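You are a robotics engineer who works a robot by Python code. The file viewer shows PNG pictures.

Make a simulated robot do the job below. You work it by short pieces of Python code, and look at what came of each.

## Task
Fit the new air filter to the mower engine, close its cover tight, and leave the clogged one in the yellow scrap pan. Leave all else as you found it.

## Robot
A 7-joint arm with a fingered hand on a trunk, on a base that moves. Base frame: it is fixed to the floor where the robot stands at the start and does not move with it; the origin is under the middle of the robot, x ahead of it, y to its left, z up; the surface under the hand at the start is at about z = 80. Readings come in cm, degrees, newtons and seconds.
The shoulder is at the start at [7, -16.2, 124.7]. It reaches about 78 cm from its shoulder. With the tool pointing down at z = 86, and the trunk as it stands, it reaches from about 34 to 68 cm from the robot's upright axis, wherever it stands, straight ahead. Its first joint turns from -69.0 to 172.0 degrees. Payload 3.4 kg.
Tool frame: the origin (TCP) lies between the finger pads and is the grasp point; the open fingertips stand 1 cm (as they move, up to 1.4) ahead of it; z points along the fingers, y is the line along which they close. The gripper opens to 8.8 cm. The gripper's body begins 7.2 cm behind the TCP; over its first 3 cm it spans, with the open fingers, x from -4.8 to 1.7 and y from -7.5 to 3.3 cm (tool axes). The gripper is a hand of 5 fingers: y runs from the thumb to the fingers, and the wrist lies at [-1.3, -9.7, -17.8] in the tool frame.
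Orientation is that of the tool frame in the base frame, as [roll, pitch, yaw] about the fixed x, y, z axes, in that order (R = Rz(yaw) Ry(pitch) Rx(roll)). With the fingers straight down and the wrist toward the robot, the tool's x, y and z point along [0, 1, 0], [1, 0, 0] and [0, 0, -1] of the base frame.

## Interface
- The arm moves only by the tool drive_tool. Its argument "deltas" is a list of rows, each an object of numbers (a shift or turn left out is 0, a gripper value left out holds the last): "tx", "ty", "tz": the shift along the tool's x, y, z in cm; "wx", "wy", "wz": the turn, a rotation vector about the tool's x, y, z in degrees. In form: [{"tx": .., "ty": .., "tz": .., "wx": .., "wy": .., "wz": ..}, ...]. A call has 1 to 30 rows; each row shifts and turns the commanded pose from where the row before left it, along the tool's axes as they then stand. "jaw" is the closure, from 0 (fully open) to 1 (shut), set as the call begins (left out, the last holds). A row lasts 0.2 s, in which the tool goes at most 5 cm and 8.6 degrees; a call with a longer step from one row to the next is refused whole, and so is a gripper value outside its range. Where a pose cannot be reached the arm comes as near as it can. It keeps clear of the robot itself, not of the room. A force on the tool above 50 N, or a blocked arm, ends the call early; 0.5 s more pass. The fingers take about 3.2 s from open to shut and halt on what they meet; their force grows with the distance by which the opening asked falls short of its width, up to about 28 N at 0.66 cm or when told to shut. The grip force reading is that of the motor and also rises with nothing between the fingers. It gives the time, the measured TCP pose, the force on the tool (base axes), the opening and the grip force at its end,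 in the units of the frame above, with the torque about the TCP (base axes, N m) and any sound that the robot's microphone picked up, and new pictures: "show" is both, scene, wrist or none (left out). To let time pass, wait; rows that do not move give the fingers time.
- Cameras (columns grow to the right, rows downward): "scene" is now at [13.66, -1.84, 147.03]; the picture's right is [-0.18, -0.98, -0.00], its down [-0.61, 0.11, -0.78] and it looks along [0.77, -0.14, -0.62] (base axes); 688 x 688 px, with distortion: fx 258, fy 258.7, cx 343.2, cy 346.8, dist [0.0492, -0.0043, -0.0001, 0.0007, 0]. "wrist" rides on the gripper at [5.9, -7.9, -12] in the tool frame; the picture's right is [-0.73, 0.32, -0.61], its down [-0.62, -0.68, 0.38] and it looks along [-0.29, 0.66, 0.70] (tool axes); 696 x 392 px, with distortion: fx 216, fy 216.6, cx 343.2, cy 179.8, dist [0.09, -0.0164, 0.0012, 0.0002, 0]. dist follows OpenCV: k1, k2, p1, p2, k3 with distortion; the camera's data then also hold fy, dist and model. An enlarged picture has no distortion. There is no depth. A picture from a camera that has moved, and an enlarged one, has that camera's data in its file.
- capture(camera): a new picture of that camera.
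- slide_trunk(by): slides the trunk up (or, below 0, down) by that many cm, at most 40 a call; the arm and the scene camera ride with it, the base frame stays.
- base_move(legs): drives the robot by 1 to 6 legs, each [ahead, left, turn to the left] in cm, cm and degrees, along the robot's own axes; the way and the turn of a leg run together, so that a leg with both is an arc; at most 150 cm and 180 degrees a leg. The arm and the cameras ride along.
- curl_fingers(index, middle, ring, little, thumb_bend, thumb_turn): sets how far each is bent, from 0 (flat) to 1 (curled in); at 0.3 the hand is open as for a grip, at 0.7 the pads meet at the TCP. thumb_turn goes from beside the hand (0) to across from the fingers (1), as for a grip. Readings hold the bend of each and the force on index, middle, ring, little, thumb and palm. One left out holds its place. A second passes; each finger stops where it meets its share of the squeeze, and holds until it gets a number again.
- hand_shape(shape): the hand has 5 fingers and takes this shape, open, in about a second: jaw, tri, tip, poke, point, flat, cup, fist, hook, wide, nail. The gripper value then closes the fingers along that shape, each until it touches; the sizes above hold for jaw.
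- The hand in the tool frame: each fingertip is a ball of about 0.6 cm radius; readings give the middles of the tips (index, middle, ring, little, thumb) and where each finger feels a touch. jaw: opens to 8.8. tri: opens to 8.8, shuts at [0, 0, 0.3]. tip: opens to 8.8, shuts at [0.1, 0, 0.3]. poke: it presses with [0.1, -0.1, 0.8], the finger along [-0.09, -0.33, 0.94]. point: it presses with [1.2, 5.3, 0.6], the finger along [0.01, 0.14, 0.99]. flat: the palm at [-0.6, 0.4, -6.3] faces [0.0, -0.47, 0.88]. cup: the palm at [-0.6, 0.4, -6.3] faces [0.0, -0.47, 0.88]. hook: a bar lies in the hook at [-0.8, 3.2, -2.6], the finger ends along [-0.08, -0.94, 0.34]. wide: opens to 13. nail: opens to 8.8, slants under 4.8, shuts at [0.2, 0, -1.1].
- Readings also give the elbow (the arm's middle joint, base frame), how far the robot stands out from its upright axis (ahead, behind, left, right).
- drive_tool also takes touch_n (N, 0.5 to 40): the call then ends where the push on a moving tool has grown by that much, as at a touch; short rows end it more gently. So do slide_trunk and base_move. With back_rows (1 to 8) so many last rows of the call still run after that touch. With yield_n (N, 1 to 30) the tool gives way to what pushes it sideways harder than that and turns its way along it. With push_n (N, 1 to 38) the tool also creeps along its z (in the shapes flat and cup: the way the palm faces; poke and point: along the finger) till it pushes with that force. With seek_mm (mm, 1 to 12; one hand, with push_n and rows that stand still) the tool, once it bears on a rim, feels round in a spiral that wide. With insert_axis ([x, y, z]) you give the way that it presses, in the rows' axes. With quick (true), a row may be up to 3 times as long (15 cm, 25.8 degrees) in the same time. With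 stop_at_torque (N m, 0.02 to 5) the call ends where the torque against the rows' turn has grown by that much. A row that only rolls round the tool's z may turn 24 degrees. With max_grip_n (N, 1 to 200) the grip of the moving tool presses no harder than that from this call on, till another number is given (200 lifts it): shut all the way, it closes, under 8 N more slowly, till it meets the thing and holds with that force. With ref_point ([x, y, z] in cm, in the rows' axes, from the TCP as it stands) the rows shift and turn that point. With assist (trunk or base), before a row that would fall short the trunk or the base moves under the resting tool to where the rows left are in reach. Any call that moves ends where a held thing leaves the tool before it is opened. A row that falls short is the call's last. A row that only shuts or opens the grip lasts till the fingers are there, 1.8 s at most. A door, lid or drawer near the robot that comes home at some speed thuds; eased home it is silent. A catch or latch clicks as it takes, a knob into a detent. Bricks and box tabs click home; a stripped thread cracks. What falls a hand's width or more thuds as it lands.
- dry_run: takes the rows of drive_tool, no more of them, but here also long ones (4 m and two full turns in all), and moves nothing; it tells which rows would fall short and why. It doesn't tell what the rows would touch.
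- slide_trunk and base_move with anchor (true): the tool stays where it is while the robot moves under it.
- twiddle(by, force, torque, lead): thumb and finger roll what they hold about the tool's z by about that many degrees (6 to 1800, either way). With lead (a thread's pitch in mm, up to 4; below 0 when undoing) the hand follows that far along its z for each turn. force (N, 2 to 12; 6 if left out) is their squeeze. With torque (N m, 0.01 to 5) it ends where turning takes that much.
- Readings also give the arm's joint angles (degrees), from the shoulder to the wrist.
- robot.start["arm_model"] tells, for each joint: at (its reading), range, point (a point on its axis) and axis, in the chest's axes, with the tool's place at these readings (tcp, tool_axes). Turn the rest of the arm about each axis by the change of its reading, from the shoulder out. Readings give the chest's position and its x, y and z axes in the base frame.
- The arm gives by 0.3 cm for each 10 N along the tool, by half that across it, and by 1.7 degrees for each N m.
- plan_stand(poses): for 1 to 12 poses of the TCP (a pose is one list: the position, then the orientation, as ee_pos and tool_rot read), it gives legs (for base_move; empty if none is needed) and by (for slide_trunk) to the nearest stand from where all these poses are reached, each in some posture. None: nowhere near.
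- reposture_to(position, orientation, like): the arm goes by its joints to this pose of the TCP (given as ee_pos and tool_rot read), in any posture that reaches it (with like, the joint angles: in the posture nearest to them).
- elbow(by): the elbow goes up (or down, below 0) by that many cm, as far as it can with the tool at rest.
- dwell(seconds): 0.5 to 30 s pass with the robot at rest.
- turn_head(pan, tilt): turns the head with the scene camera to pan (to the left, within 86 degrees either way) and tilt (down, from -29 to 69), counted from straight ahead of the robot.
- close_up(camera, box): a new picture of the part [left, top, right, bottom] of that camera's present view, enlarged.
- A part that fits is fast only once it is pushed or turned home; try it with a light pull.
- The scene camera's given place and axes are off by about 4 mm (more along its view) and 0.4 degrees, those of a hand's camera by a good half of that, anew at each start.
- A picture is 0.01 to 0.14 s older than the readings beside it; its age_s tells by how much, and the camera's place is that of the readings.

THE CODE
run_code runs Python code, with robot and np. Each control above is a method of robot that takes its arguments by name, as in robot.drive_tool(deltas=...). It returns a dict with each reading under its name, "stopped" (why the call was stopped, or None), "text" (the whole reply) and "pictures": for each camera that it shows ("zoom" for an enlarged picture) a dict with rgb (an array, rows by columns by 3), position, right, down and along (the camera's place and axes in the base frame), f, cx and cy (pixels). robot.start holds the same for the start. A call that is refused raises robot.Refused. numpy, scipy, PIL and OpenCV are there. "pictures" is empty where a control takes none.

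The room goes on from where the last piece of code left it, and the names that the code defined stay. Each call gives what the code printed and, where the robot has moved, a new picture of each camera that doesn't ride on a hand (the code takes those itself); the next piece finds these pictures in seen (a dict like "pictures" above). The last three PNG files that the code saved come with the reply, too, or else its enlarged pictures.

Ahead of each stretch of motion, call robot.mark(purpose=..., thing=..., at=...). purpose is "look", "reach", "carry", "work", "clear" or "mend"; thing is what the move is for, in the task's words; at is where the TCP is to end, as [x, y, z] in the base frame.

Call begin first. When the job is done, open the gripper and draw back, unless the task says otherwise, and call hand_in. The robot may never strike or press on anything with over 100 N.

Request:
begin()

```text
The code runs in /workdir/runs/start0.
time: 0.0
ee_pos: [51.46, -18.88, 112.19]
tool_rot: [179.9, 0.0, 90.0]
wrist_force: [-0.3, -0.5, 1.0]
ft_torque: [0.0, -0.01, -0.01]
grip_width: 8.77
gripper_force: 0.1
shape: jaw
bend: [0.3, 0.3, 0.3, 0.3, 0.3, 0.97]
finger forces: [0.0, 0.1, 0.0, 0.1, 0.0, 0.0]
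fingertips: [[0.51, 4.91, 0.12], [-0.8, 4.98, 0.32], [-2.18, 5.0, 0.01], [-3.58, 4.76, -1.64], [0.03, -4.98, 0.12]]
joint angles: [89.9, 56.8, -78.5, 115.8, 63.3, -80.9, 59.1]
elbow: [26.34, -40.59, 125.09]
trunk travel left (down, up): [-73.3, 20.7]
robot x, y, heading: [-0.04, -0.27, -0.2]
stands out: [57.9, 26.1, 26.1, 47.4]
chest position: [0.11, -0.22, 124.68]
chest axes: [[1.0, 0.0, -0.0007], [0.0, 1.0, 0.0019], [0.0007, -0.0019, 1.0]]
head pan, tilt: [-10.4, 38.5]
at 0 s; pictures: scene
```

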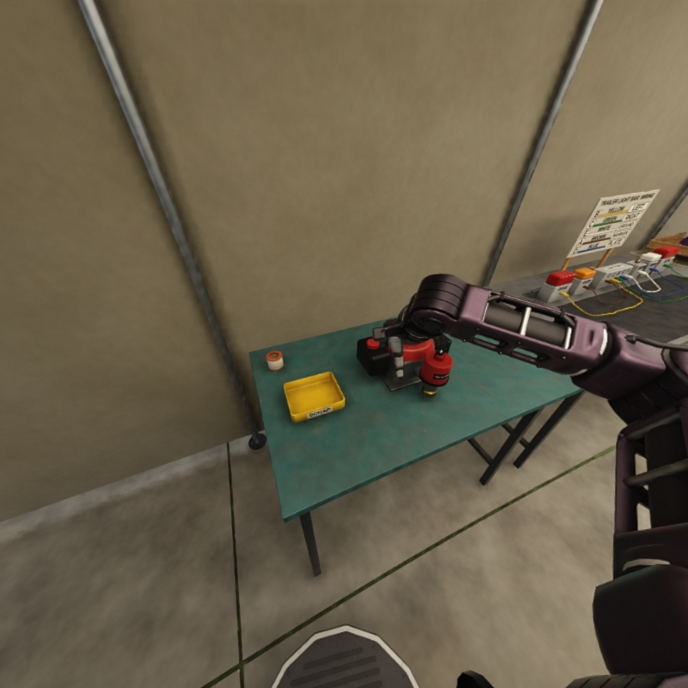

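```python
from PIL import Image
import cv2
def save(p,name): Image.fromarray(p['rgb']).save(name)
print(robot.start.keys())
print(robot.start['arm_model'])
r=robot.close_up(camera='scene',box=[345,295,475,425]); z1=r['pictures']['zoom']; save(z1,'a.png')
print({k:v for k,v in z1.items() if k!='rgb'}, z1['rgb'].shape)
r=robot.close_up(camera='scene',box=[245,325,365,445]); z2=r['pictures']['zoom']; save(z2,'b.png')
r=robot.capture(camera='wrist'); w0=r['pictures']['wrist']; save(w0,'c.png')
print({k:v for k,v in w0.items() if k!='rgb'})
```

```text
dict_keys(['stopped', 'text', 'time', 'ee_pos', 'tool_rot', 'wrist_force', 'ft_torque', 'grip_width', 'gripper_force', 'shape', 'bend', 'finger forces', 'fingertips', 'joint angles', 'elbow', 'trunk travel left (down, up)', 'robot x, y, heading', 'stands out', 'chest position', 'chest axes', 'head pan, tilt', 'pictures', 'arm_model'])
{'at': [89.92, 56.83, -78.51, 115.81, 63.31, -80.93, 59.06], 'range': [[-66.0, 170.0], [-23.0, 147.0], [-147.0, 147.0], [2.0, 144.0], [-164.0, 164.0], [-81.0, 81.0], [-172.0, 172.0]], 'point': [[6.91, -9.28, 0.02], [6.91, -15.93, 0.04], [11.98, -23.69, 0.05], [26.15, -40.26, 0.64], [32.75, -34.66, 2.37], [41.64, -19.62, 5.52], [44.95, -19.63, 1.13]], 'axis': [[0.0, -1.0, 0.0019], [-0.0007, -0.0019, -1.0], [0.5472, -0.837, 0.0012], [-0.1661, -0.1072, 0.9803], [0.5003, 0.8475, 0.1774], [0.6846, -0.5126, 0.5182], [0.6024, -0.0024, -0.7982]], 'slides': [False, False, False, False, False, False, False], 'tcp': [51.34, -18.41, -12.26], 'tool_axes': [[0.0, 1.0, -0.003], [1.0, 0.0, 0.0008], [0.0008, -0.003, -1.0]]}
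{'position': array([ 13.66,  -1.84, 147.03]), 'right': array([-0.1798, -0.9837, -0.0017]), 'down': array([-0.6132,  0.1134, -0.7817]), 'along': array([ 0.7692, -0.1395, -0.6236]), 'f': 1373.8, 'cx': -7.1, 'cy': 274.3, 'age_s': 0.035} (688, 688, 3)
{'position': array([ 43.64, -12.91, 124.27]), 'right': array([ 0.323 , -0.7267,  0.6063]), 'down': array([-0.6825, -0.6227, -0.3828]), 'along': array([ 0.6557, -0.2901, -0.6971]), 'f': 216.0, 'cx': 343.2, 'cy': 179.8, 'fy': 216.6, 'dist': array([ 0.09  , -0.0164,  0.0012,  0.0002,  0.    ]), 'model': 'radial', 'age_s': 0.024}
at 0 s; pictures: a.png, b.png, c.png
```

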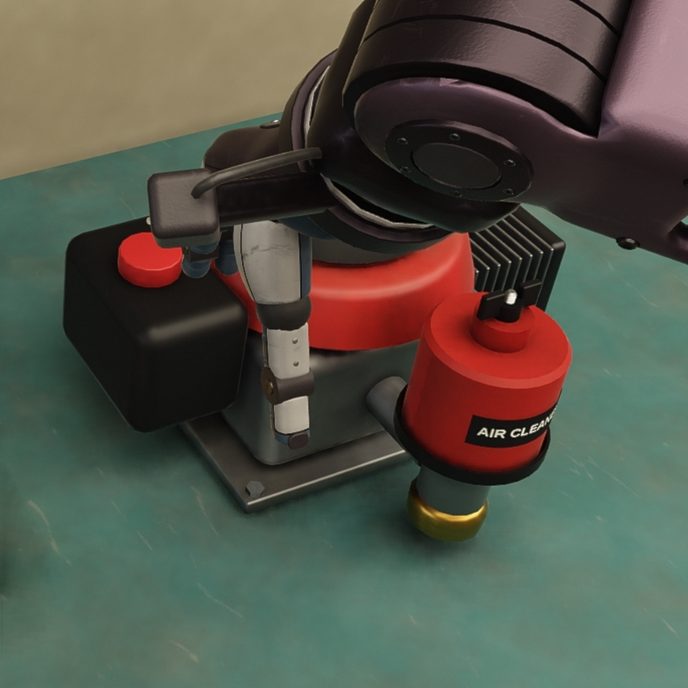

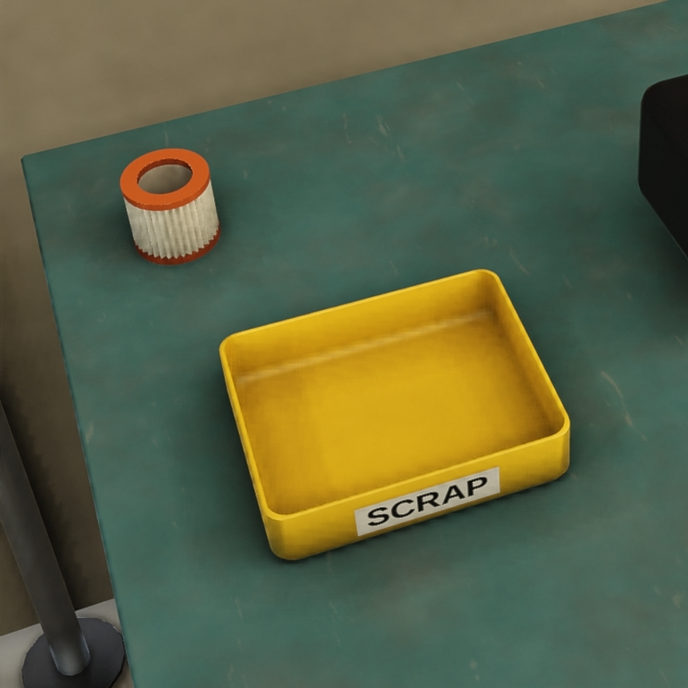

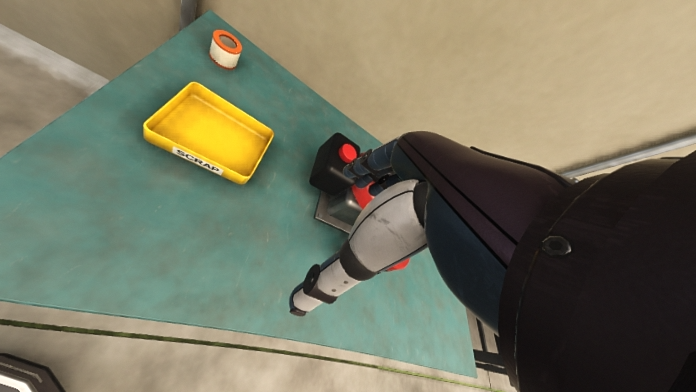

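```python
s0=robot.start['pictures']['scene']
r=robot.close_up(camera='scene',box=[405,338,467,400]); z3=r['pictures']['zoom']; save(z3,'a.png')
r=robot.close_up(camera='scene',box=[425,340,455,370]); z4=r['pictures']['zoom']; save(z4,'b.png')
r=robot.close_up(camera='wrist',box=[180,10,280,90]); z5=r['pictures']['zoom']; save(z5,'c.png')
for z in (z3,z4,z5): print({k:v for k,v in z.items() if k!='rgb'}, z['rgb'].shape)
```

```text
{'position': array([ 13.66,  -1.84, 147.03]), 'right': array([-0.1798, -0.9837, -0.0017]), 'down': array([-0.6132,  0.1134, -0.7817]), 'along': array([ 0.7692, -0.1395, -0.6236]), 'f': 2885.1, 'cx': -683.5, 'cy': 97.4, 'age_s': 0.035} (688, 688, 3)
{'position': array([ 13.66,  -1.84, 147.03]), 'right': array([-0.1798, -0.9837, -0.0017]), 'down': array([-0.6132,  0.1134, -0.7817]), 'along': array([ 0.7692, -0.1395, -0.6236]), 'f': 4375.6, 'cx': -1284.4, 'cy': 206.3, 'age_s': 0.035} (688, 688, 3)
{'position': array([ 43.64, -12.91, 124.27]), 'right': array([ 0.323 , -0.7267,  0.6063]), 'down': array([-0.6825, -0.6227, -0.3828]), 'along': array([ 0.6557, -0.2901, -0.6971]), 'f': 1102.3, 'cx': 897.6, 'cy': 824.7, 'age_s': 0.024} (390, 696, 3)
at 0 s; pictures: a.png, b.png, c.png
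```

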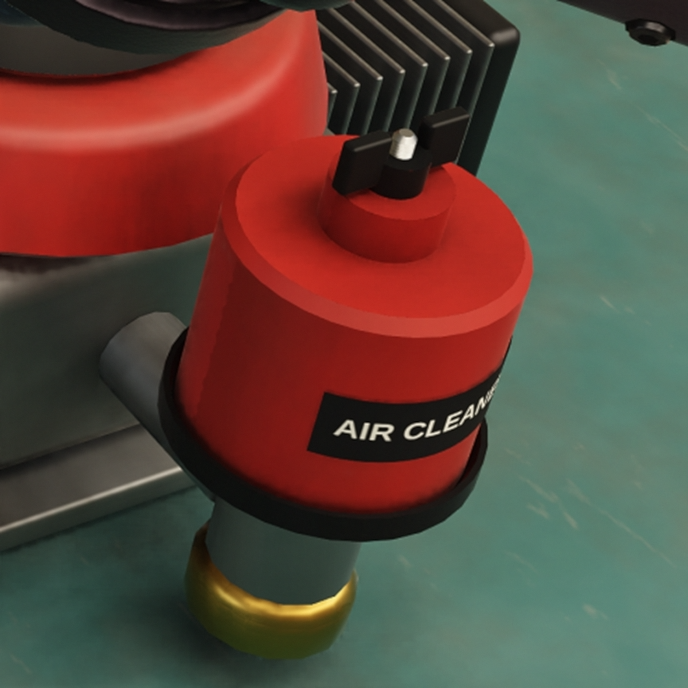

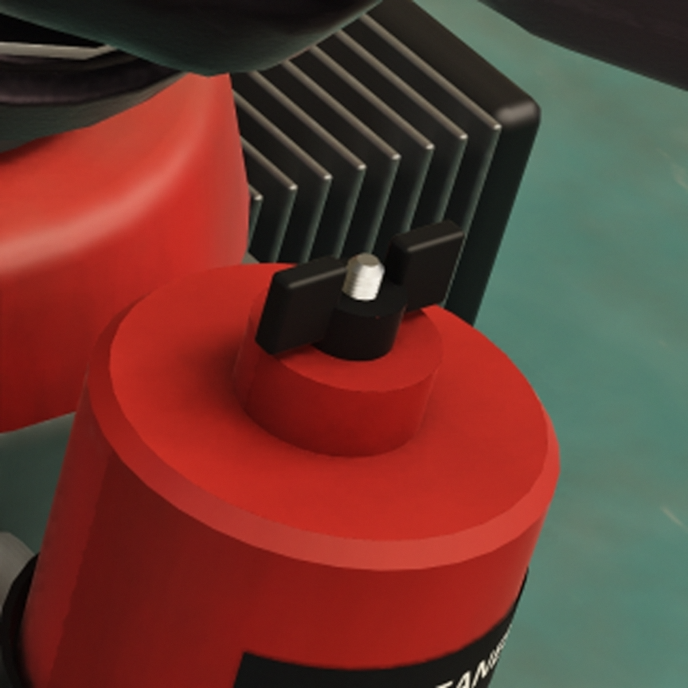

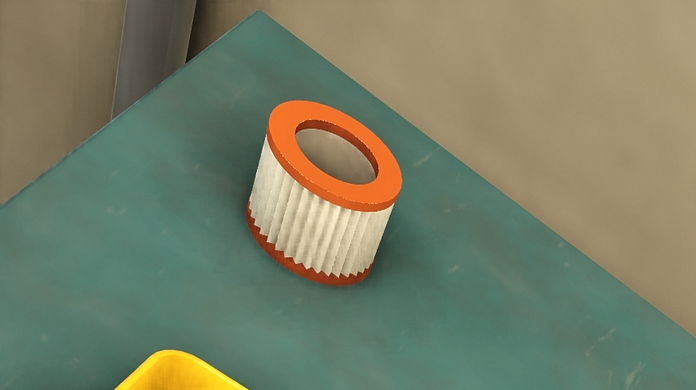

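```python
from scipy.spatial.transform import Rotation as Rot
from scipy.optimize import least_squares
np.set_printoptions(precision=2,suppress=True)
def ray(p,u,v):
    f=p['f']; fy=p.get('fy',f)
    if 'dist' in p and p['dist'] is not None:
        K=np.array([[f,0,p['cx']],[0,fy,p['cy']],[0,0,1.]])
        x,y=cv2.undistortPointsIter(np.array([[[u,v]]],float),K,np.array(p['dist'],float),None,None,(3,100,1e-9))[0,0]
    else: x,y=(u-p['cx'])/f,(v-p['cy'])/fy
    d=np.array(p['along'])+x*np.array(p['right'])+y*np.array(p['down'])
    return np.array(p['position'],float),d/np.linalg.norm(d)
def proj(p,X):
    X=np.atleast_2d(X)-np.array(p['position'])
    c=np.stack([X@np.array(p['right']),X@np.array(p['down']),X@np.array(p['along'])],1)
    f=p['f']; fy=p.get('fy',f)
    K=np.array([[f,0,p['cx']],[0,fy,p['cy']],[0,0,1.]])
    d=np.array(p['dist'],float) if p.get('dist') is not None else np.zeros(5)
    return cv2.projectPoints(c.astype(float),np.zeros(3),np.zeros(3),K,d)[0][:,0]
def onz(p,u,v,z):
    o,d=ray(p,u,v); return o+d*(z-o[2])/d[2]
def tri(*obs):
    A=np.zeros((3,3));b=np.zeros(3);rs=[ray(*o) for o in obs]
    for o,d in rs:
        M=np.eye(3)-np.outer(d,d);A+=M;b+=M@o
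    X=np.linalg.solve(A,b)
    return X,[round(float(np.linalg.norm(np.cross(X-o,d))),2) for o,d in rs]
print('corner',tri((z2,22,157),(z5,258,10)))
print('filter top',tri((z2,165,177),(z5,336,152)))
print('pan corners',tri((z2,222,340),(w0,194,81)),tri((z2,490,268),(w0,275,132)),tri((z2,571,428),(w0,245,181)),tri((z2,270,520),(w0,142,125)))
for z in (80,):
    print(onz(s0,283,516,z),onz(s0,250,352,z),onz(s0,580,391,z))
    print('plate',onz(z1,247,513,z))
for z in range(94,106,2): print(z,onz(z4,366,258,z))
for z in range(80,90,2): print(z,onz(z3,270,590,z))
```

```text
corner (array([99.76, 21.24, 80.08]), [0.0, 0.0])
filter top (array([89.28, 10.24, 85.38]), [0.04, 0.04])
pan corners (array([75.51,  6.9 , 84.14]), [0.07, 0.07]) (array([79.69, -9.22, 83.07]), [0.07, 0.07]) (array([ 63.83, -11.52,  85.92]), [0.17, 0.17]) (array([62.53,  4.59, 83.99]), [0.09, 0.09])
[38.57  7.59 80.  ] [99.89 20.85 80.  ] [ 58.95 -89.87  80.  ]
plate [ 69.19 -28.46  80.  ]
94 [ 71.77 -44.47  94.  ]
96 [ 69.58 -42.86  96.  ]
98 [ 67.38 -41.25  98.  ]
100 [ 65.19 -39.64 100.  ]
102 [ 63.   -38.04 102.  ]
104 [ 60.81 -36.43 104.  ]
80 [ 67.19 -41.23  80.  ]
82 [ 65.6  -40.06  82.  ]
84 [ 64.   -38.88  84.  ]
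86 [ 62.4  -37.71  86.  ]
88 [ 60.8  -36.53  88.  ]
at 0 s; pictures: none, as the robot has not moved
```

```python
r=robot.close_up(camera='wrist',box=[290,120,450,290]); z6=r['pictures']['zoom']; save(z6,'a.png')
r=robot.close_up(camera='wrist',box=[360,240,440,290]); z7=r['pictures']['zoom']; save(z7,'b.png')
r=robot.close_up(camera='scene',box=[240,240,600,600]); z8=r['pictures']['zoom']; save(z8,'c.png')
```

```text
at 0 s; pictures: a.png, b.png, c.png
```

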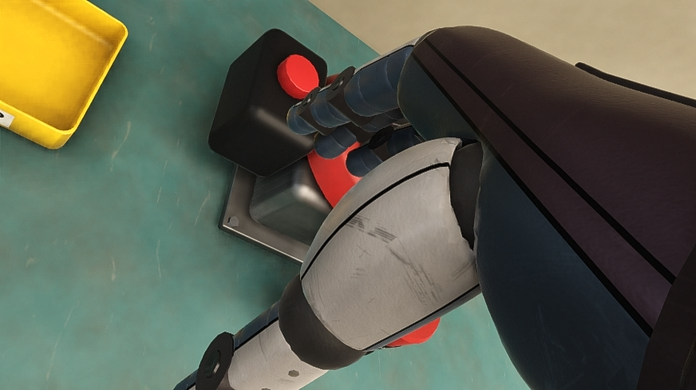

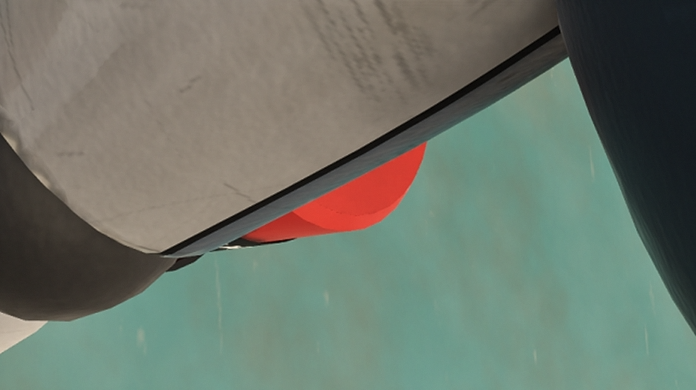

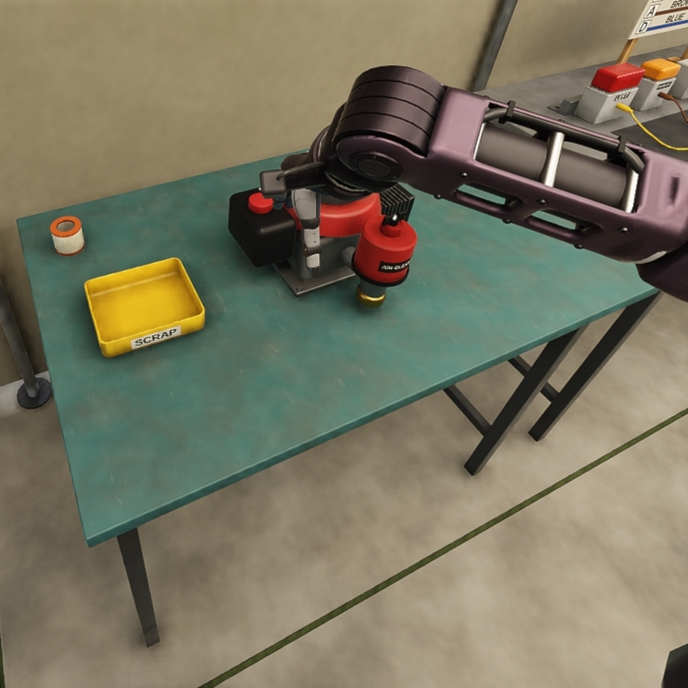

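```python
def fitcirc(obs,x0,fixz=None):
    def res(x):
        z=x[2] if fixz is None else fixz
        return [np.linalg.norm(onz(p,u,v,z)[:2]-x[:2])-x[3] for p,pts in obs for u,v in pts]
    s=least_squares(res,x0)
    if fixz is not None: s.x[2]=fixz
    return s.x,np.abs(s.fun).max()
top4=[(110,365),(180,275),(540,410),(547,450),(520,500),(450,535),(380,540),(300,525),(200,480),(130,420)]
top7=[(426,145),(415,178),(390,205),(360,215),(330,212),(310,203)]
c,e=fitcirc([(z4,top4),(z7,top7)],[63,-38,98,4]);print(c,e)
def onaxis(p,u,v,xy):
    o,d=ray(p,u,v); t=((np.array(xy)-o[:2])@d[:2])/(d[:2]@d[:2]); return o+t*d
print('stud top',onaxis(z4,366,261,c[:2]))
print('hub top',onaxis(z4,362,296,c[:2]))
print('boss top',onaxis(z4,347,334,c[:2]))
print('bowl',onaxis(z3,270,590,c[:2]))
print('base rim',onaxis(z3,322,410,c[:2]))
zb=onaxis(z4,347,334,c[:2])[2]
print('boss',fitcirc([(z4,[(252,315),(265,350),(300,378),(360,391),(410,381),(441,345),(430,315)])],[63,-38,98,2],zb))
zt=onaxis(z4,370,253,c[:2])[2]
for z in (zt,):
    a=onz(z4,279,279,z);b=onz(z4,455,226,z);print('wings',a,b,np.linalg.norm(a-b),np.degrees(np.arctan2(*(a-b)[1::-1])))
    print(onz(z4,271,274,z),onz(z4,287,284,z))
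print('filter',fitcirc([(z2,[(121,180),(165,149),(209,168),(165,205),(135,158),(200,190)]),(z5,[(269,120),(295,100),(345,113),(385,147),(402,185),(375,204),(320,190),(285,160)])],[89,10,85,3]))
print('filter hole',fitcirc([(z5,[(295,132),(312,120),(350,133),(379,168),(360,184),(320,169)])],[89,10,85,2],85.3))
```

```text
[ 65.33 -39.8   96.89   3.71] 0.19686187476269001
stud top [ 65.35 -39.77  99.79]
hub top [ 65.29 -39.85  99.05]
boss top [ 65.32 -39.81  98.18]
bowl [ 65.3  -39.84  82.37]
base rim [ 65.34 -39.79  89.8 ]
boss (array([-16587.09,   1365.56,     98.18,  16711.11]), np.float64(1.158254382746236))
wings [ 64.97 -37.96  99.98] [ 65.75 -41.57  99.98] 3.6933397937553356 102.23753358813802
[ 65.11 -37.89  99.98] [ 64.82 -38.03  99.98]
filter (array([89.4 , 10.25, 85.33,  2.82]), np.float64(0.10943139558043757))
filter hole (array([89.51, 10.27, 85.3 ,  1.73]), np.float64(0.03843165437991125))
at 0 s; pictures: none, as the robot has not moved
```

```python
AM=robot.start['arm_model']
q0=np.array(AM['at']);QR=np.array(AM['range']);PT=np.array(AM['point']);AX=np.array(AM['axis']);AX/=np.linalg.norm(AX,axis=1)[:,None]
TCP0=np.array(AM['tcp']);TA0=np.array(AM['tool_axes']).T
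def rod(a,t):
    K=np.array([[0,-a[2],a[1]],[a[2],0,-a[0]],[-a[1],a[0],0]]);return np.eye(3)+np.sin(t)*K+(1-np.cos(t))*K@K
def fk(q):
    R=np.eye(3);t=np.zeros(3);pts=[]
    for i in range(7):
        pts.append(R@PT[i]+t)
        Ri=rod(AX[i],np.radians(q[i]-q0[i]));ti=PT[i]-Ri@PT[i]
        t=R@ti+t;R=R@Ri
    return R@TCP0+t,R@TA0,np.array(pts)
def Rd(yaw): return Rot.from_euler('xyz',[180,0,yaw],degrees=True).as_matrix()
def Rz(a): return Rot.from_euler('z',a,degrees=True).as_matrix()
def ik(P,R,stand,qi,margin=3):
    x,y,h,cz=stand
    Pc=Rz(-h)@(np.array(P)-[x,y,cz]);Rc=Rz(-h)@R
    def res(q):
        p,r,_=fk(q)
        return np.r_[p-Pc,20*Rot.from_matrix(r@Rc.T).as_rotvec(),0.0005*(q-qi)]
    lo,hi=QR[:,0]+margin,QR[:,1]-margin
    s=least_squares(res,np.clip(qi,lo+.1,hi-.1),bounds=(lo,hi),max_nfev=40)
    return s.x,np.linalg.norm(s.fun[:6])
S=np.array([65.33,-39.8])
import time;t0=time.time()
for stand in [(0,0,0,124.7),(15,-3,10,124.7),(15,-3,10,135),(15,-3,10,145),(22,-5,10,135),(22,-5,10,145)]:
    ok=[]
    for sgn in (1,-1):
        q=q0.copy()
        for yaw in range(75,75+sgn*200,sgn*15):
            q,e=ik([*S,99.3],Rd(yaw),stand,q)
            if e<0.1: ok.append(yaw)
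            elif ok and yaw!=75: break
    q,e=ik([89.4,10.25,83.5],Rd(110),stand,q0)
    print(stand,(min(ok),max(ok)) if ok else None,'filter',round(e,1),round(time.time()-t0))
print(robot.plan_stand(poses=[[65.3,-39.8,99.3,180,0,90],[65.3,-39.8,110,180,0,90],[89.4,10.25,83.5,180,0,110],[70,-2.5,85,180,0,100]])['text'])
```

```text
(0, 0, 0, 124.7) (15, 105) filter 20.5 1
(15, -3, 10, 124.7) (30, 180) filter 6.8 1
(15, -3, 10, 135) (-30, 180) filter 11.2 2
(15, -3, 10, 145) (-45, 150) filter 16.8 2
(22, -5, 10, 135) (15, 225) filter 6.9 3
(22, -5, 10, 145) (-30, 210) filter 12.6 4
legs: [[15.0, 0.0, 0.0], [0.0, 0.0, 30.0]]
by: -20.0
at 0 s; pictures: scene
```

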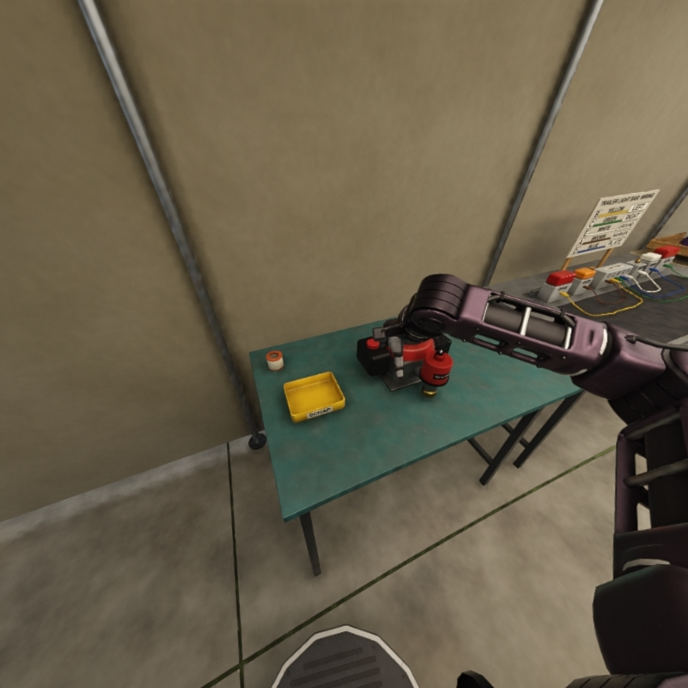

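```python
print('legs',onz(s0,317,574,0),onz(s0,483,483,0))
n=np.array([.979,.205])
def yawrange(stand,z=99.3,y0=90):
    ok=[]
    qs,e=ik([*S,z],Rd(y0),stand,q0)
    for sgn in (1,-1):
        q=qs.copy()
        for yaw in range(y0,y0+sgn*200,sgn*10):
            q,e=ik([*S,z],Rd(yaw),stand,q)
            if e<0.1: ok.append(yaw)
            else: break
    return (min(ok),max(ok)) if ok else None
for st in [(18,-8,25),(20,-10,25),(20,-10,35),(22,-12,25),(22,-15,30),(20,-15,35),(18,-5,30),(15,0,30)]:
    out=[(cz,yawrange((*st,cz))) for cz in (125,132,139)]
    f=[(cz,round(min(ik([89.4,10.25,84],Rd(y),(*st,cz),q0)[1] for y in (105,120)),1)) for cz in (105,115,125)]
    print(st,'edge',round(39.3-n@st[:2],1),out,f)
```

```text
legs [44.01  4.33  0.  ] [ 65.21 -87.92   0.  ]
(18, -8, 25) edge 23.3 [(125, (-90, 210)), (132, (-60, 210)), (139, (-30, 230))] [(105, np.float64(0.0)), (115, np.float64(0.1)), (125, np.float64(2.7))]
(20, -10, 25) edge 21.8 [(125, (-80, 250)), (132, (-10, 280)), (139, (-10, 280))] [(105, np.float64(0.0)), (115, np.float64(0.0)), (125, np.float64(2.1))]
(20, -10, 35) edge 21.8 [(125, (-90, 250)), (132, (-20, 280)), (139, (-20, 280))] [(105, np.float64(0.0)), (115, np.float64(0.0)), (125, np.float64(0.0))]
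(22, -12, 25) edge 20.2 [(125, (-10, 280)), (132, (0, 280)), (139, (10, 280))] [(105, np.float64(0.0)), (115, np.float64(0.0)), (125, np.float64(1.5))]
(22, -15, 30) edge 20.8 [(125, (80, 280)), (132, (10, 280)), (139, (30, 280))] [(105, np.float64(0.0)), (115, np.float64(0.0)), (125, np.float64(1.7))]
(20, -15, 35) edge 22.8 [(125, (-80, 280)), (132, (0, 280)), (139, (20, 280))] [(105, np.float64(0.0)), (115, np.float64(0.0)), (125, np.float64(1.9))]
(18, -5, 30) edge 22.7 [(125, (-90, 190)), (132, (-80, 210)), (139, (-60, 200))] [(105, np.float64(0.0)), (115, np.float64(0.0)), (125, np.float64(0.6))]
(15, 0, 30) edge 24.6 [(125, (-70, 170)), (132, (-50, 160)), (139, (-60, 160))] [(105, np.float64(0.0)), (115, np.float64(0.0)), (125, np.float64(1.4))]
at 0 s; pictures: none, as the robot has not moved
```

```python
th=np.radians(25.2);V=np.array([[np.sin(th),-(1-np.cos(th))],[1-np.cos(th),np.sin(th)]])/th
a,l=np.linalg.solve(V,[19.5,-11.2]);print(a,l)
robot.mark(purpose='reach',thing='wing nut of the air filter cover',at=[74,-7,112])
r=robot.base_move(legs=[[float(a),float(l),25.2]]);print(r['text'])
r=robot.turn_head(pan=-42,tilt=45);last=r;print(r['text'])
s1=r['pictures']['scene']
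def zoom(cam,X,half,name=None):
    p=robot.capture(camera=cam)['pictures'][cam]
    u,v=proj(p,X)[0];H,W=p['rgb'].shape[:2];hh=half*H/W
    u=np.clip(u,half,W-half);v=np.clip(v,hh,H-hh)
    z=robot.close_up(camera=cam,box=[int(round(x)) for x in (u-half,v-hh,u+half,v+hh)])['pictures']['zoom']
    if name: save(z,name)
    return z
y1=zoom('scene',[*S,98],25,'a.png');y2=zoom('scene',[72,-35,92],80,'b.png')
```

```text
16.72162629218652 -15.307141215490079
time: 2.1
ee_pos: [74.35, -4.71, 112.17]
tool_rot: [-179.8, -0.1, 116.2]
wrist_force: [0.3, -0.9, -0.2]
ft_torque: [0.03, 0.0, 0.03]
grip_width: 8.77
gripper_force: 0.1
shape: jaw
bend: [0.3, 0.3, 0.3, 0.3, 0.3, 0.97]
finger forces: [0.0, 0.1, 0.0, 0.1, 0.0, 0.0]
fingertips: [[0.51, 4.91, 0.12], [-0.8, 4.98, 0.32], [-2.18, 5.0, 0.01], [-3.58, 4.76, -1.64], [0.03, -4.98, 0.12]]
joint angles: [89.9, 56.8, -78.5, 115.7, 63.4, -80.9, 59.0]
elbow: [61.08, -35.37, 125.21]
trunk travel left (down, up): [-73.3, 20.7]
robot x, y, heading: [19.57, -10.4, 26.1]
stands out: [58.0, 26.1, 26.1, 47.5]
chest position: [20.11, -10.73, 124.66]
chest axes: [[0.8975, 0.441, -0.0014], [-0.441, 0.8975, 0.0023], [0.0023, -0.0014, 1.0]]
head pan, tilt: [-10.4, 38.5]
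time: 3.5
ee_pos: [74.27, -4.67, 112.15]
tool_rot: [-179.9, -0.1, 116.2]
wrist_force: [0.6, 0.0, 0.8]
ft_torque: [0.02, -0.01, -0.01]
grip_width: 8.77
gripper_force: 0.0
shape: jaw
bend: [0.3, 0.3, 0.3, 0.3, 0.3, 0.97]
finger forces: [0.0, 0.1, 0.0, 0.0, 0.0, 0.0]
fingertips: [[0.51, 4.91, 0.12], [-0.8, 4.98, 0.32], [-2.18, 5.0, 0.01], [-3.58, 4.76, -1.64], [0.03, -4.98, 0.12]]
joint angles: [89.9, 56.8, -78.5, 115.8, 63.3, -80.9, 59.1]
elbow: [61.08, -35.37, 125.21]
trunk travel left (down, up): [-73.3, 20.7]
robot x, y, heading: [19.59, -10.41, 26.1]
stands out: [57.9, 26.1, 26.1, 47.4]
chest position: [19.99, -10.72, 124.65]
chest axes: [[0.8975, 0.441, -0.0007], [-0.441, 0.8975, 0.0019], [0.0015, -0.0014, 1.0]]
head pan, tilt: [-41.9, 45.0]
at 4 s; pictures: scene, a.png, b.png
```

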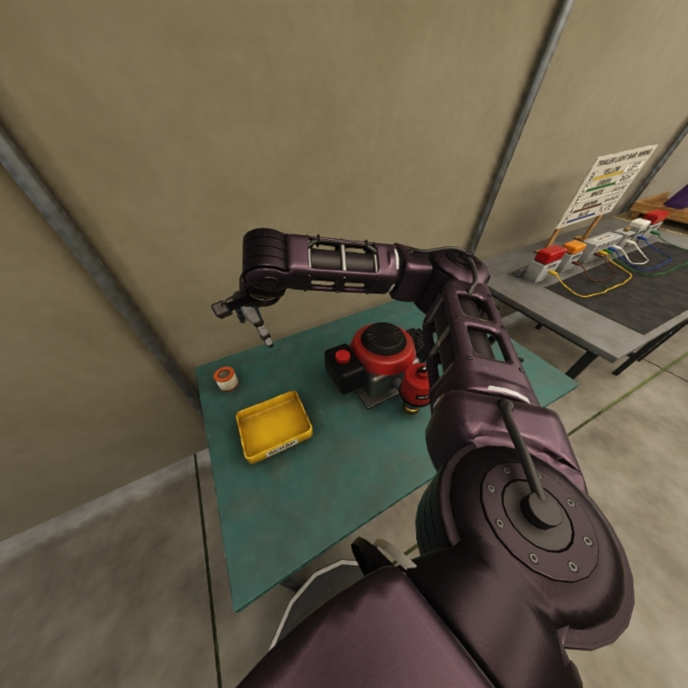

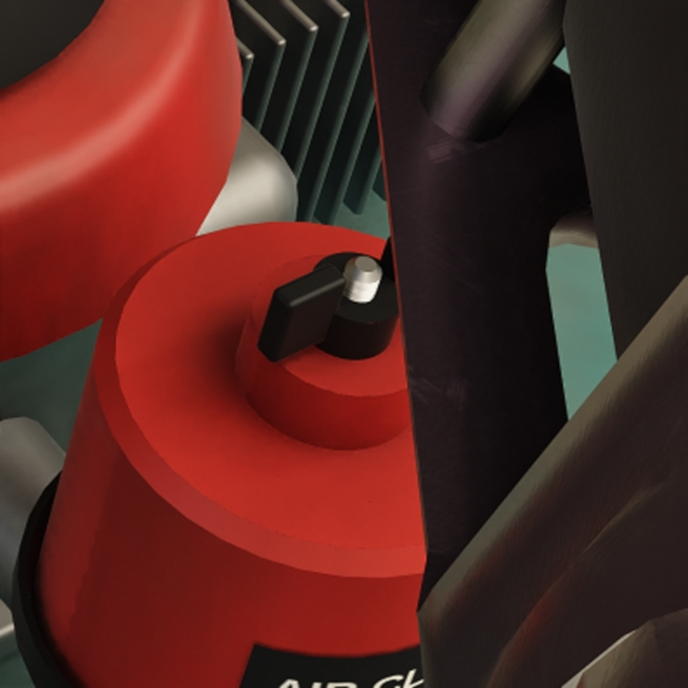

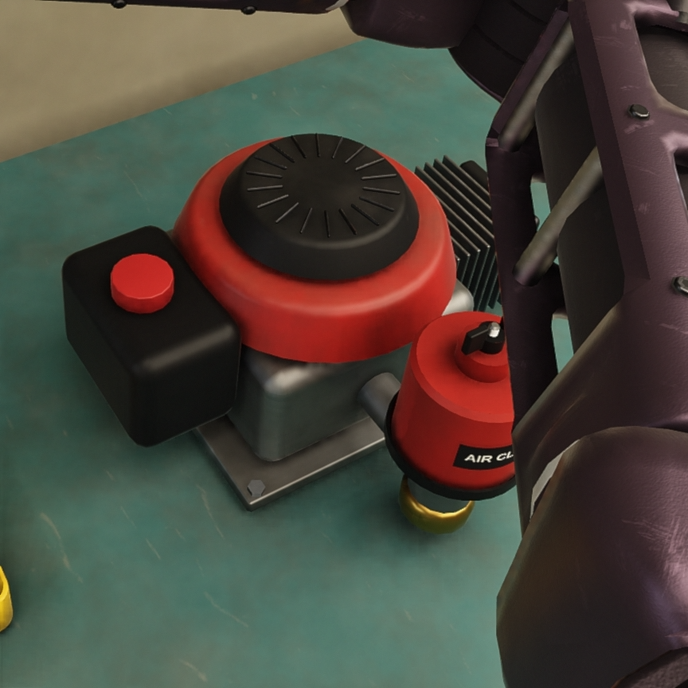

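```python
print(s1['position'])
print('stud',tri((z4,366,261),(y1,365,264)), proj(y1,[*S,99.8]))
print('plate corner',tri((z1,247,507),(y2,251,506)))
print('fuel cap',tri((z1,150,253),(y2,141,276),(z6,302,73)))
for z in (96,98,100,102): print(onz(y2,323,186,z))
w1=robot.capture(camera='wrist')['pictures']['wrist'];save(w1,'a.png')
y3=zoom('wrist',[89.4,10.25,83],50,'b.png')
y4=zoom('scene',[78,2,83],65,'c.png')
print(proj(y3,[89.45,10.25,85.3]))
```

```text
[ 32.38 -10.76 146.07]
stud (array([ 65.67, -40.01,  99.5 ]), [0.0, 0.0]) [[367.46 269.32]]
plate corner (array([ 69.41, -28.54,  80.31]), [0.04, 0.04])
fuel cap (array([ 78.82, -23.64,  94.65]), [0.15, 0.04, 0.17])
[ 82.18 -37.1   96.  ]
[ 80.19 -36.04  98.  ]
[ 78.2  -34.99 100.  ]
[ 76.21 -33.94 102.  ]
[[368.26 161.7 ]]
at 4 s; pictures: a.png, b.png, c.png
```

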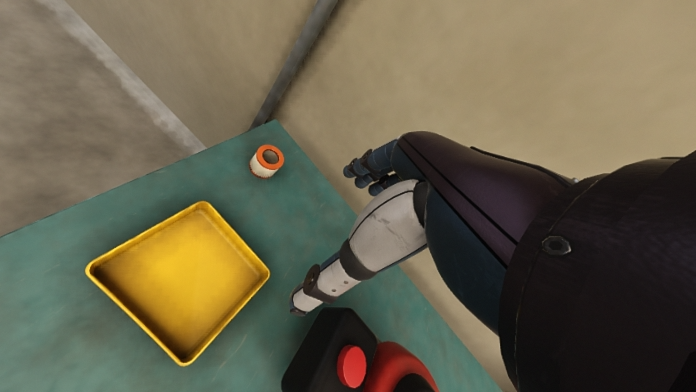

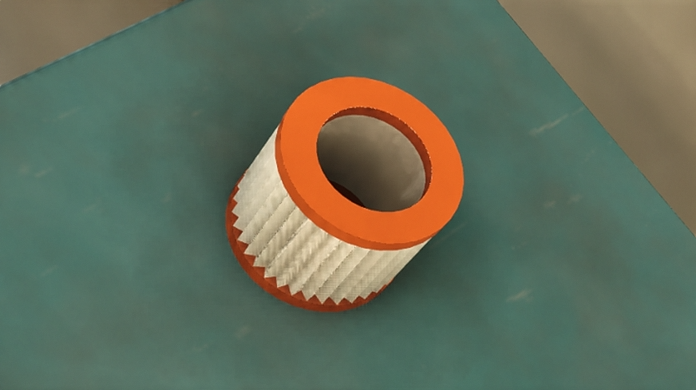

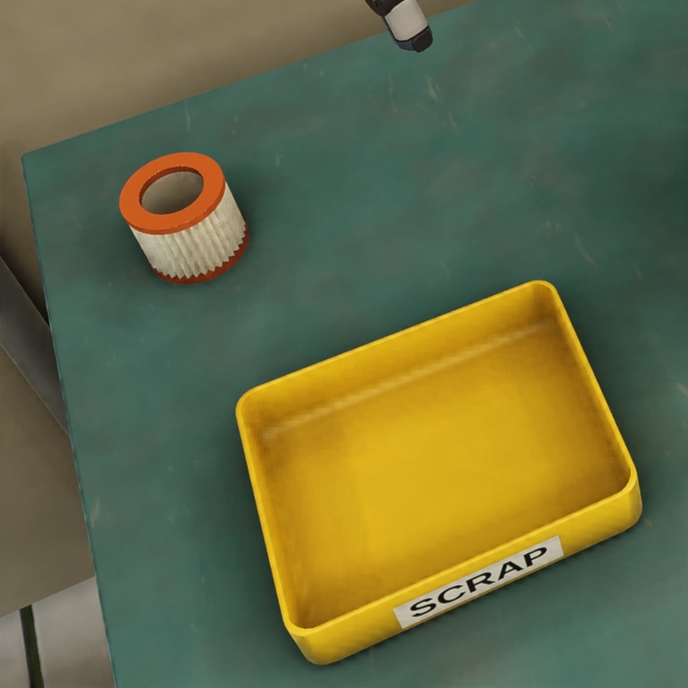

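```python
def pose(r=None):
    r=r or last
    return np.array(r['ee_pos'],float),Rot.from_euler('xyz',r['tool_rot'],degrees=True).as_matrix()
def rows_from(poses,start=None):
    P,R=start if start is not None else pose();rows=[]
    for P2,R2 in poses:
        t=R.T@(np.array(P2)-P);w=Rot.from_matrix(R.T@R2).as_rotvec(degrees=True)
        rows.append(dict(zip(('tx','ty','tz','wx','wy','wz'),map(float,[*t,*w]))));P,R=np.array(P2,float),R2
    return rows
def line(P2,R2,start=None,step=3.5,ang=8,n=None,ease=True):
    P,R=start if start is not None else pose();P2=np.array(P2,float)
    w=Rot.from_matrix(R.T@R2).as_rotvec()
    if n is None: n=int(max(1,np.ceil(np.linalg.norm(P2-P)/step),np.ceil(np.degrees(np.linalg.norm(w))/ang)))
    ws=np.ones(n)
    if ease and n>=3: ws=np.r_[.5,np.ones(n-1),.5]
    s=np.cumsum(ws)/ws.sum()
    return [(P+(P2-P)*k,R@Rot.from_rotvec(w*k).as_matrix()) for k in s]
def curve(pts,R2,start=None,step=3.8,ang=8,rad=4,rspan=(0,1)):
    # polyline with rounded corners, turning on the way
    P,R=start if start is not None else pose()
    pts=[P]+[np.array(p,float) for p in pts];D=[pts[0]]
    for a,b,c in zip(pts,pts[1:],pts[2:]):
        ra=min(rad,np.linalg.norm(b-a)/2);rc=min(rad,np.linalg.norm(c-b)/2)
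        p0=b+(a-b)/np.linalg.norm(a-b)*ra;p2=b+(c-b)/np.linalg.norm(c-b)*rc
        D+=[(1-t)**2*p0+2*t*(1-t)*b+t*t*p2 for t in np.linspace(0,1,12)]
    D=np.array(D+[pts[-1]]);L=np.r_[0,np.cumsum(np.linalg.norm(np.diff(D,axis=0),axis=1))]
    w=Rot.from_matrix(R.T@R2).as_rotvec()
    n=int(max(2,np.ceil(L[-1]/step),np.ceil(np.degrees(np.linalg.norm(w))/ang/(rspan[1]-rspan[0]))))
    ws=np.r_[.35,.7,np.ones(max(n-2,0)),.7,.35];s=np.cumsum(ws)/ws.sum()
    return [(np.array([np.interp(k*L[-1],L,D[:,i]) for i in range(3)]),R@Rot.from_rotvec(w*np.clip((k-rspan[0])/(rspan[1]-rspan[0]),0,1)).as_matrix()) for k in s]
SKIP=('trunk travel','robot x','stands out','chest','head pan','shape')
def rep(r,full=False):
    if full: print('\n'.join(l for l in r['text'].split('\n') if not l.startswith(SKIP)))
    else:
        known=set(robot.start.keys())
        print('t',r['time'],r['ee_pos'],r['tool_rot'],'F',r['wrist_force'],'T',r['ft_torque'],'w',r['grip_width'],'ff',r['finger forces'],'stop',r['stopped'],{k:v for k,v in r.items() if k not in known})
def drive(poses,start=None,full=False,quiet=False,**kw):
    global last
    last=robot.drive_tool(deltas=rows_from(poses,start),**kw)
    if not quiet: rep(last,full)
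    return last
def raw(rows,full=False,quiet=False,**kw):
    global last
    last=robot.drive_tool(deltas=rows,**kw)
    if not quiet: rep(last,full)
    return last
S=np.array([65.5,-39.9])
app=line([*S,104],Rd(102))
for yaws in ([140,170,200,230,260,280],[70,40,10,-20,-50,-80]):
    print(robot.dry_run(deltas=rows_from(app+[([*S,99],Rd(102))]+[([*S,99],Rd(y)) for y in yaws]))['text'],len(app))
```

```text
every row is in reach
fingertips at the last pose, as now bent (base frame): [[60.7, -41.2, 99.0], [60.3, -39.9, 98.9], [60.1, -38.5, 99.2], [60.1, -37.2, 100.8], [70.3, -39.0, 99.1]] 12
every row is in reach
fingertips at the last pose, as now bent (base frame): [[60.7, -41.2, 99.0], [60.3, -39.9, 98.9], [60.1, -38.5, 99.2], [60.1, -37.2, 100.8], [70.3, -39.0, 99.1]] 12
at 4 s; pictures: scene
```

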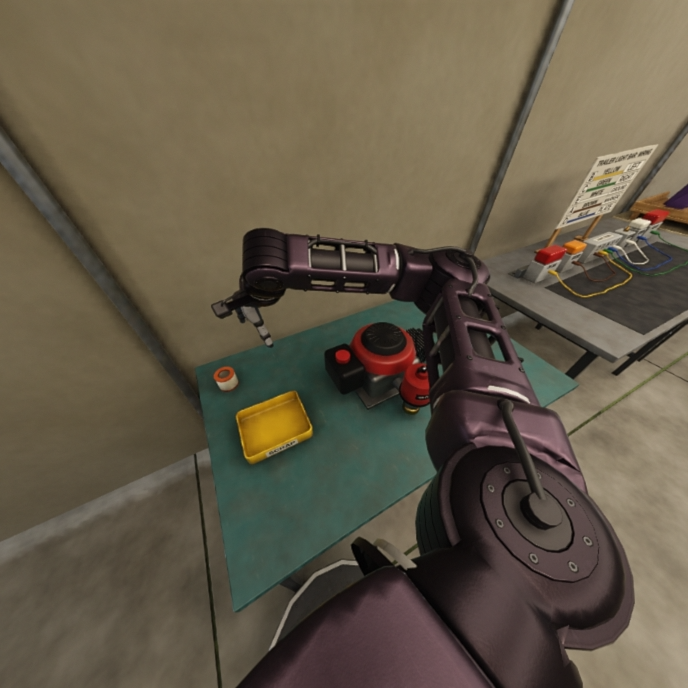

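```python
robot.mark(purpose='reach',thing='wing nut of the air filter cover',at=[65.5,-39.7,99.1])
last=robot.hand_shape(shape='tri');rep(last,True)
drive(curve([[65.5,-38.5,108],[65.5,-39.7,102.5]],Rd(102),rad=6),jaw=0.62,full=True)
w2=robot.capture(camera='wrist')['pictures']['wrist'];save(w2,'a.png')
x1=zoom('wrist',[*S,100],70,'b.png');x2=zoom('scene',[*S,100],28,'c.png')
```

```text
time: 4.4
ee_pos: [74.26, -4.67, 112.15]
tool_rot: [-179.9, -0.1, 116.2]
wrist_force: [0.4, 0.4, 0.6]
ft_torque: [0.01, -0.01, 0.0]
grip_width: 8.66
gripper_force: 0.1
bend: [0.31, 0.3, 0.92, 0.93, 0.3, 0.97]
finger forces: [0.0, 0.0, 0.0, 0.0, 0.0, 0.0]
fingertips: [[0.7, 4.92, 0.22], [-0.72, 5.05, 0.34], [-2.07, -0.58, -4.26], [-3.11, -0.7, -4.7], [0.03, -4.98, 0.12]]
joint angles: [89.9, 56.8, -78.5, 115.8, 63.3, -80.9, 59.1]
elbow: [61.08, -35.37, 125.21]
time: 7.5
ee_pos: [65.15, -39.98, 102.52]
tool_rot: [179.9, -0.1, 101.8]
wrist_force: [0.1, -0.6, -0.4]
ft_torque: [-0.02, 0.0, 0.03]
grip_width: 3.2
gripper_force: 0.1
bend: [0.55, 0.55, 0.95, 0.96, 0.55, 1.0]
finger forces: [0.1, 0.1, 0.0, 0.0, 0.0, 0.0]
fingertips: [[0.7, 2.2, 0.4], [-0.74, 2.24, 0.27], [-2.1, -0.53, -4.6], [-3.11, -0.75, -5.2], [0.01, -2.26, 0.21]]
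joint angles: [78.7, 122.9, -94.5, 126.2, 70.1, -40.6, 27.1]
elbow: [32.5, -52.82, 127.59]
joints allow a turn about the tool's z of: [50.0, -90.0]
at 8 s; pictures: scene, a.png, b.png, c.png
```

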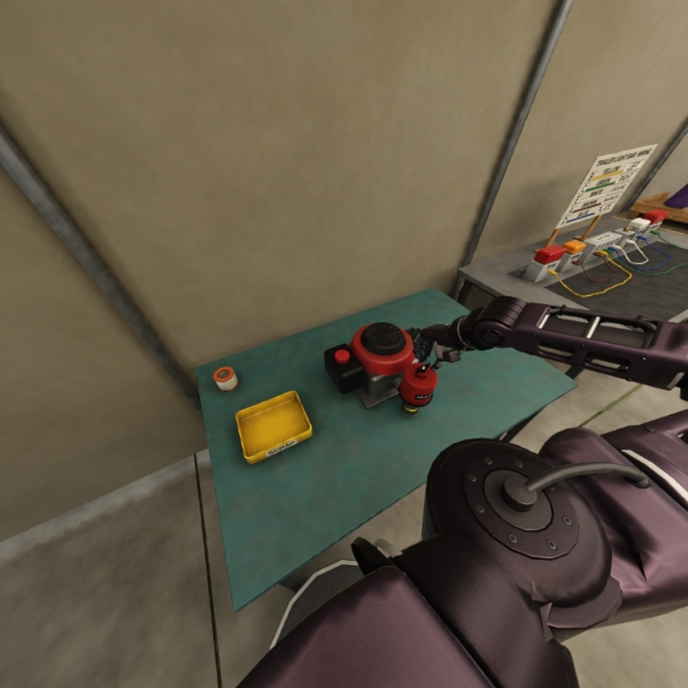

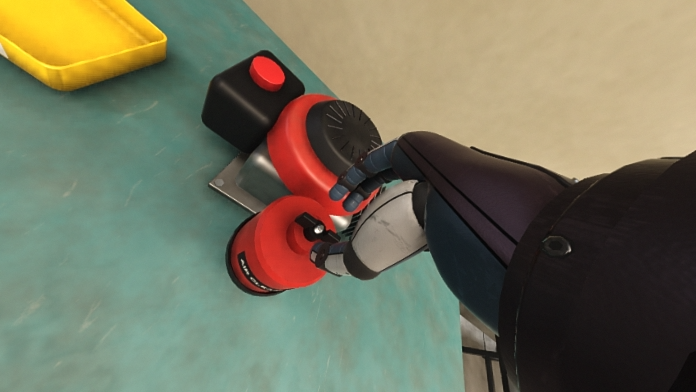

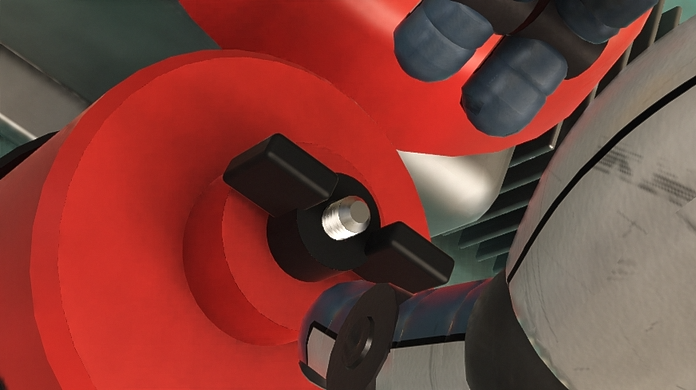

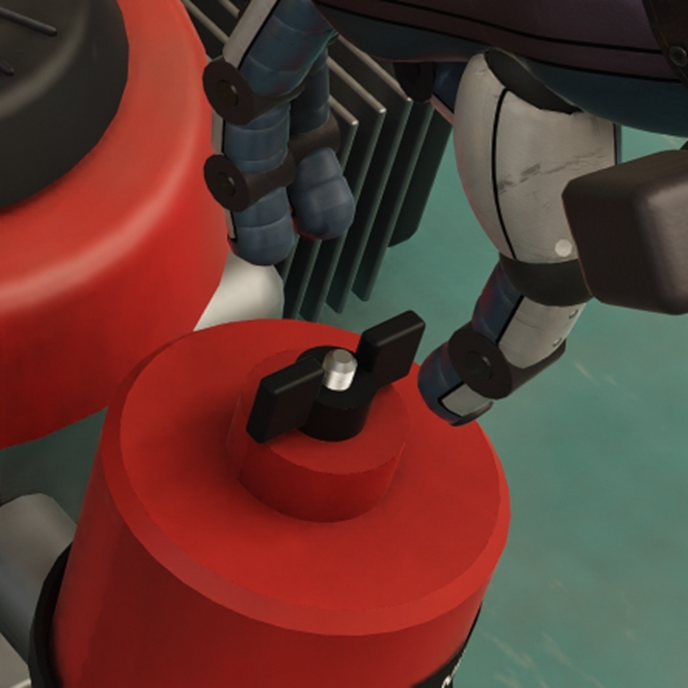

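```python
print('stud',tri((x1,359,212),(x2,342,356)))
print('wing A top end',tri((x1,273,141),(x2,268,383)))
print('wing B top end',tri((x1,449,268),(x2,418,316)))
P,R=pose()
tips=np.array(last['fingertips'])@R.T+P
print(tips[[0,1,4]]);print(proj(x1,tips[[0,1,4]]));print(proj(x2,tips[[0,1,4]]))
print('index',tri((x1,432,44),(x2,267,240)),'middle',tri((x1,499,100),(x2,328,214)))
ct=[(x1,[(58,260),(70,185),(110,115),(170,70),(235,57),(300,72),(360,112),(405,165),(428,225),(65,335)]),(x2,[(120,430),(140,365),(190,328),(490,450),(498,510),(465,580),(400,605),(300,602),(200,560),(140,495)])]
print('cover top',fitcirc(ct,[65,-40,97,3.7]))
bt=[(x1,[(222,230),(230,275),(255,312),(295,330),(310,145)]),(x2,[(240,405),(255,445),(290,468),(340,474),(385,460),(408,425)])]
print('boss top',fitcirc(bt,[65.4,-39.9,98,1.6]))
ht=[(x1,[(298,222),(310,253),(340,270),(345,175),(375,200)]),(x2,[(325,347),(320,408),(350,409),(373,392)])]
print('hub top',fitcirc(ht,[65.4,-39.9,99,.7]))
print('engine top',tri((y2,323,186),(w2,352,129)))
```

```text
stud (array([ 66.49, -40.71,  98.39]), [0.02, 0.02])
wing A top end (array([ 65.77, -38.59,  99.08]), [0.01, 0.01])
wing B top end (array([ 67.23, -42.84,  98.15]), [0.04, 0.04])
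[[ 67.16 -38.84 102.13]
 [ 67.49 -40.25 102.25]
 [ 62.94 -40.43 102.31]]
[[430.99  41.37]
 [503.4   91.76]
 [359.62 318.51]]
[[278.02 220.37]
 [338.04 188.73]
 [469.87 360.3 ]]
index (array([ 67.61, -39.01, 101.33]), [0.18, 0.18]) middle (array([ 67.95, -40.52, 101.27]), [0.18, 0.18])
cover top (array([ 65.98, -40.31,  96.04,   3.79]), np.float64(0.16958824818303597))
boss top (array([ 66.23, -40.49,  97.02,   1.67]), np.float64(0.11609377769666418))
hub top (array([ 66.71, -40.8 ,  97.43,   0.87]), np.float64(0.05316999939542033))
engine top (array([ 79.93, -35.91,  98.25]), [0.01, 0.01])
at 8 s; pictures: none, as the robot has not moved
```

```python
print('stud',tri((x1,359,212),(x2,342+11,356-20)))
for z in (99,99.4,99.8):
    a=onz(x1,273,141,z+.25);b=onz(x1,449,268,z+.25)
    print(onz(x1,359,212,z),(a+b)/2,np.linalg.norm(a-b),np.degrees(np.arctan2(*(a-b)[1::-1])))
Pb,Rb=pose()
drive(line([65.8,-40.2,100.6],Rd(102),n=3),jaw=0.72,full=True)
x3=zoom('wrist',[*S,99.5],70,'b.png');x4=zoom('scene',[*S,99],28,'c.png')
```

```text
stud (array([ 65.77, -40.3 ,  99.75]), [0.11, 0.11])
[ 66.13 -40.53  99.  ] [ 66.11 -40.46  99.25] 3.914833428243825 102.68379300625385
[ 65.87 -40.41  99.4 ] [ 65.85 -40.35  99.65] 3.8126851326601527 102.68379300625365
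[ 65.61 -40.29  99.8 ] [ 65.59 -40.23 100.05] 3.7105368370764973 102.68379300625364
time: 9.4
ee_pos: [66.11, -39.79, 100.76]
tool_rot: [-180.0, 0.0, 101.8]
wrist_force: [0.3, 0.5, 0.7]
ft_torque: [0.0, -0.01, 0.02]
grip_width: 2.55
gripper_force: 0.0
bend: [0.59, 0.59, 0.95, 0.96, 0.58, 1.0]
finger forces: [0.1, 0.1, 0.0, 0.0, 0.1, 0.0]
fingertips: [[0.75, 1.77, 0.28], [-0.64, 1.76, 0.34], [-2.1, -0.53, -4.6], [-3.11, -0.75, -5.2], [-0.03, -1.99, 0.14]]
joint angles: [78.9, 120.2, -98.0, 124.0, 66.4, -38.1, 29.5]
elbow: [34.07, -52.69, 126.7]
joints allow a turn about the tool's z of: [50.0, -10.0]
at 9 s; pictures: scene, b.png, c.png
```

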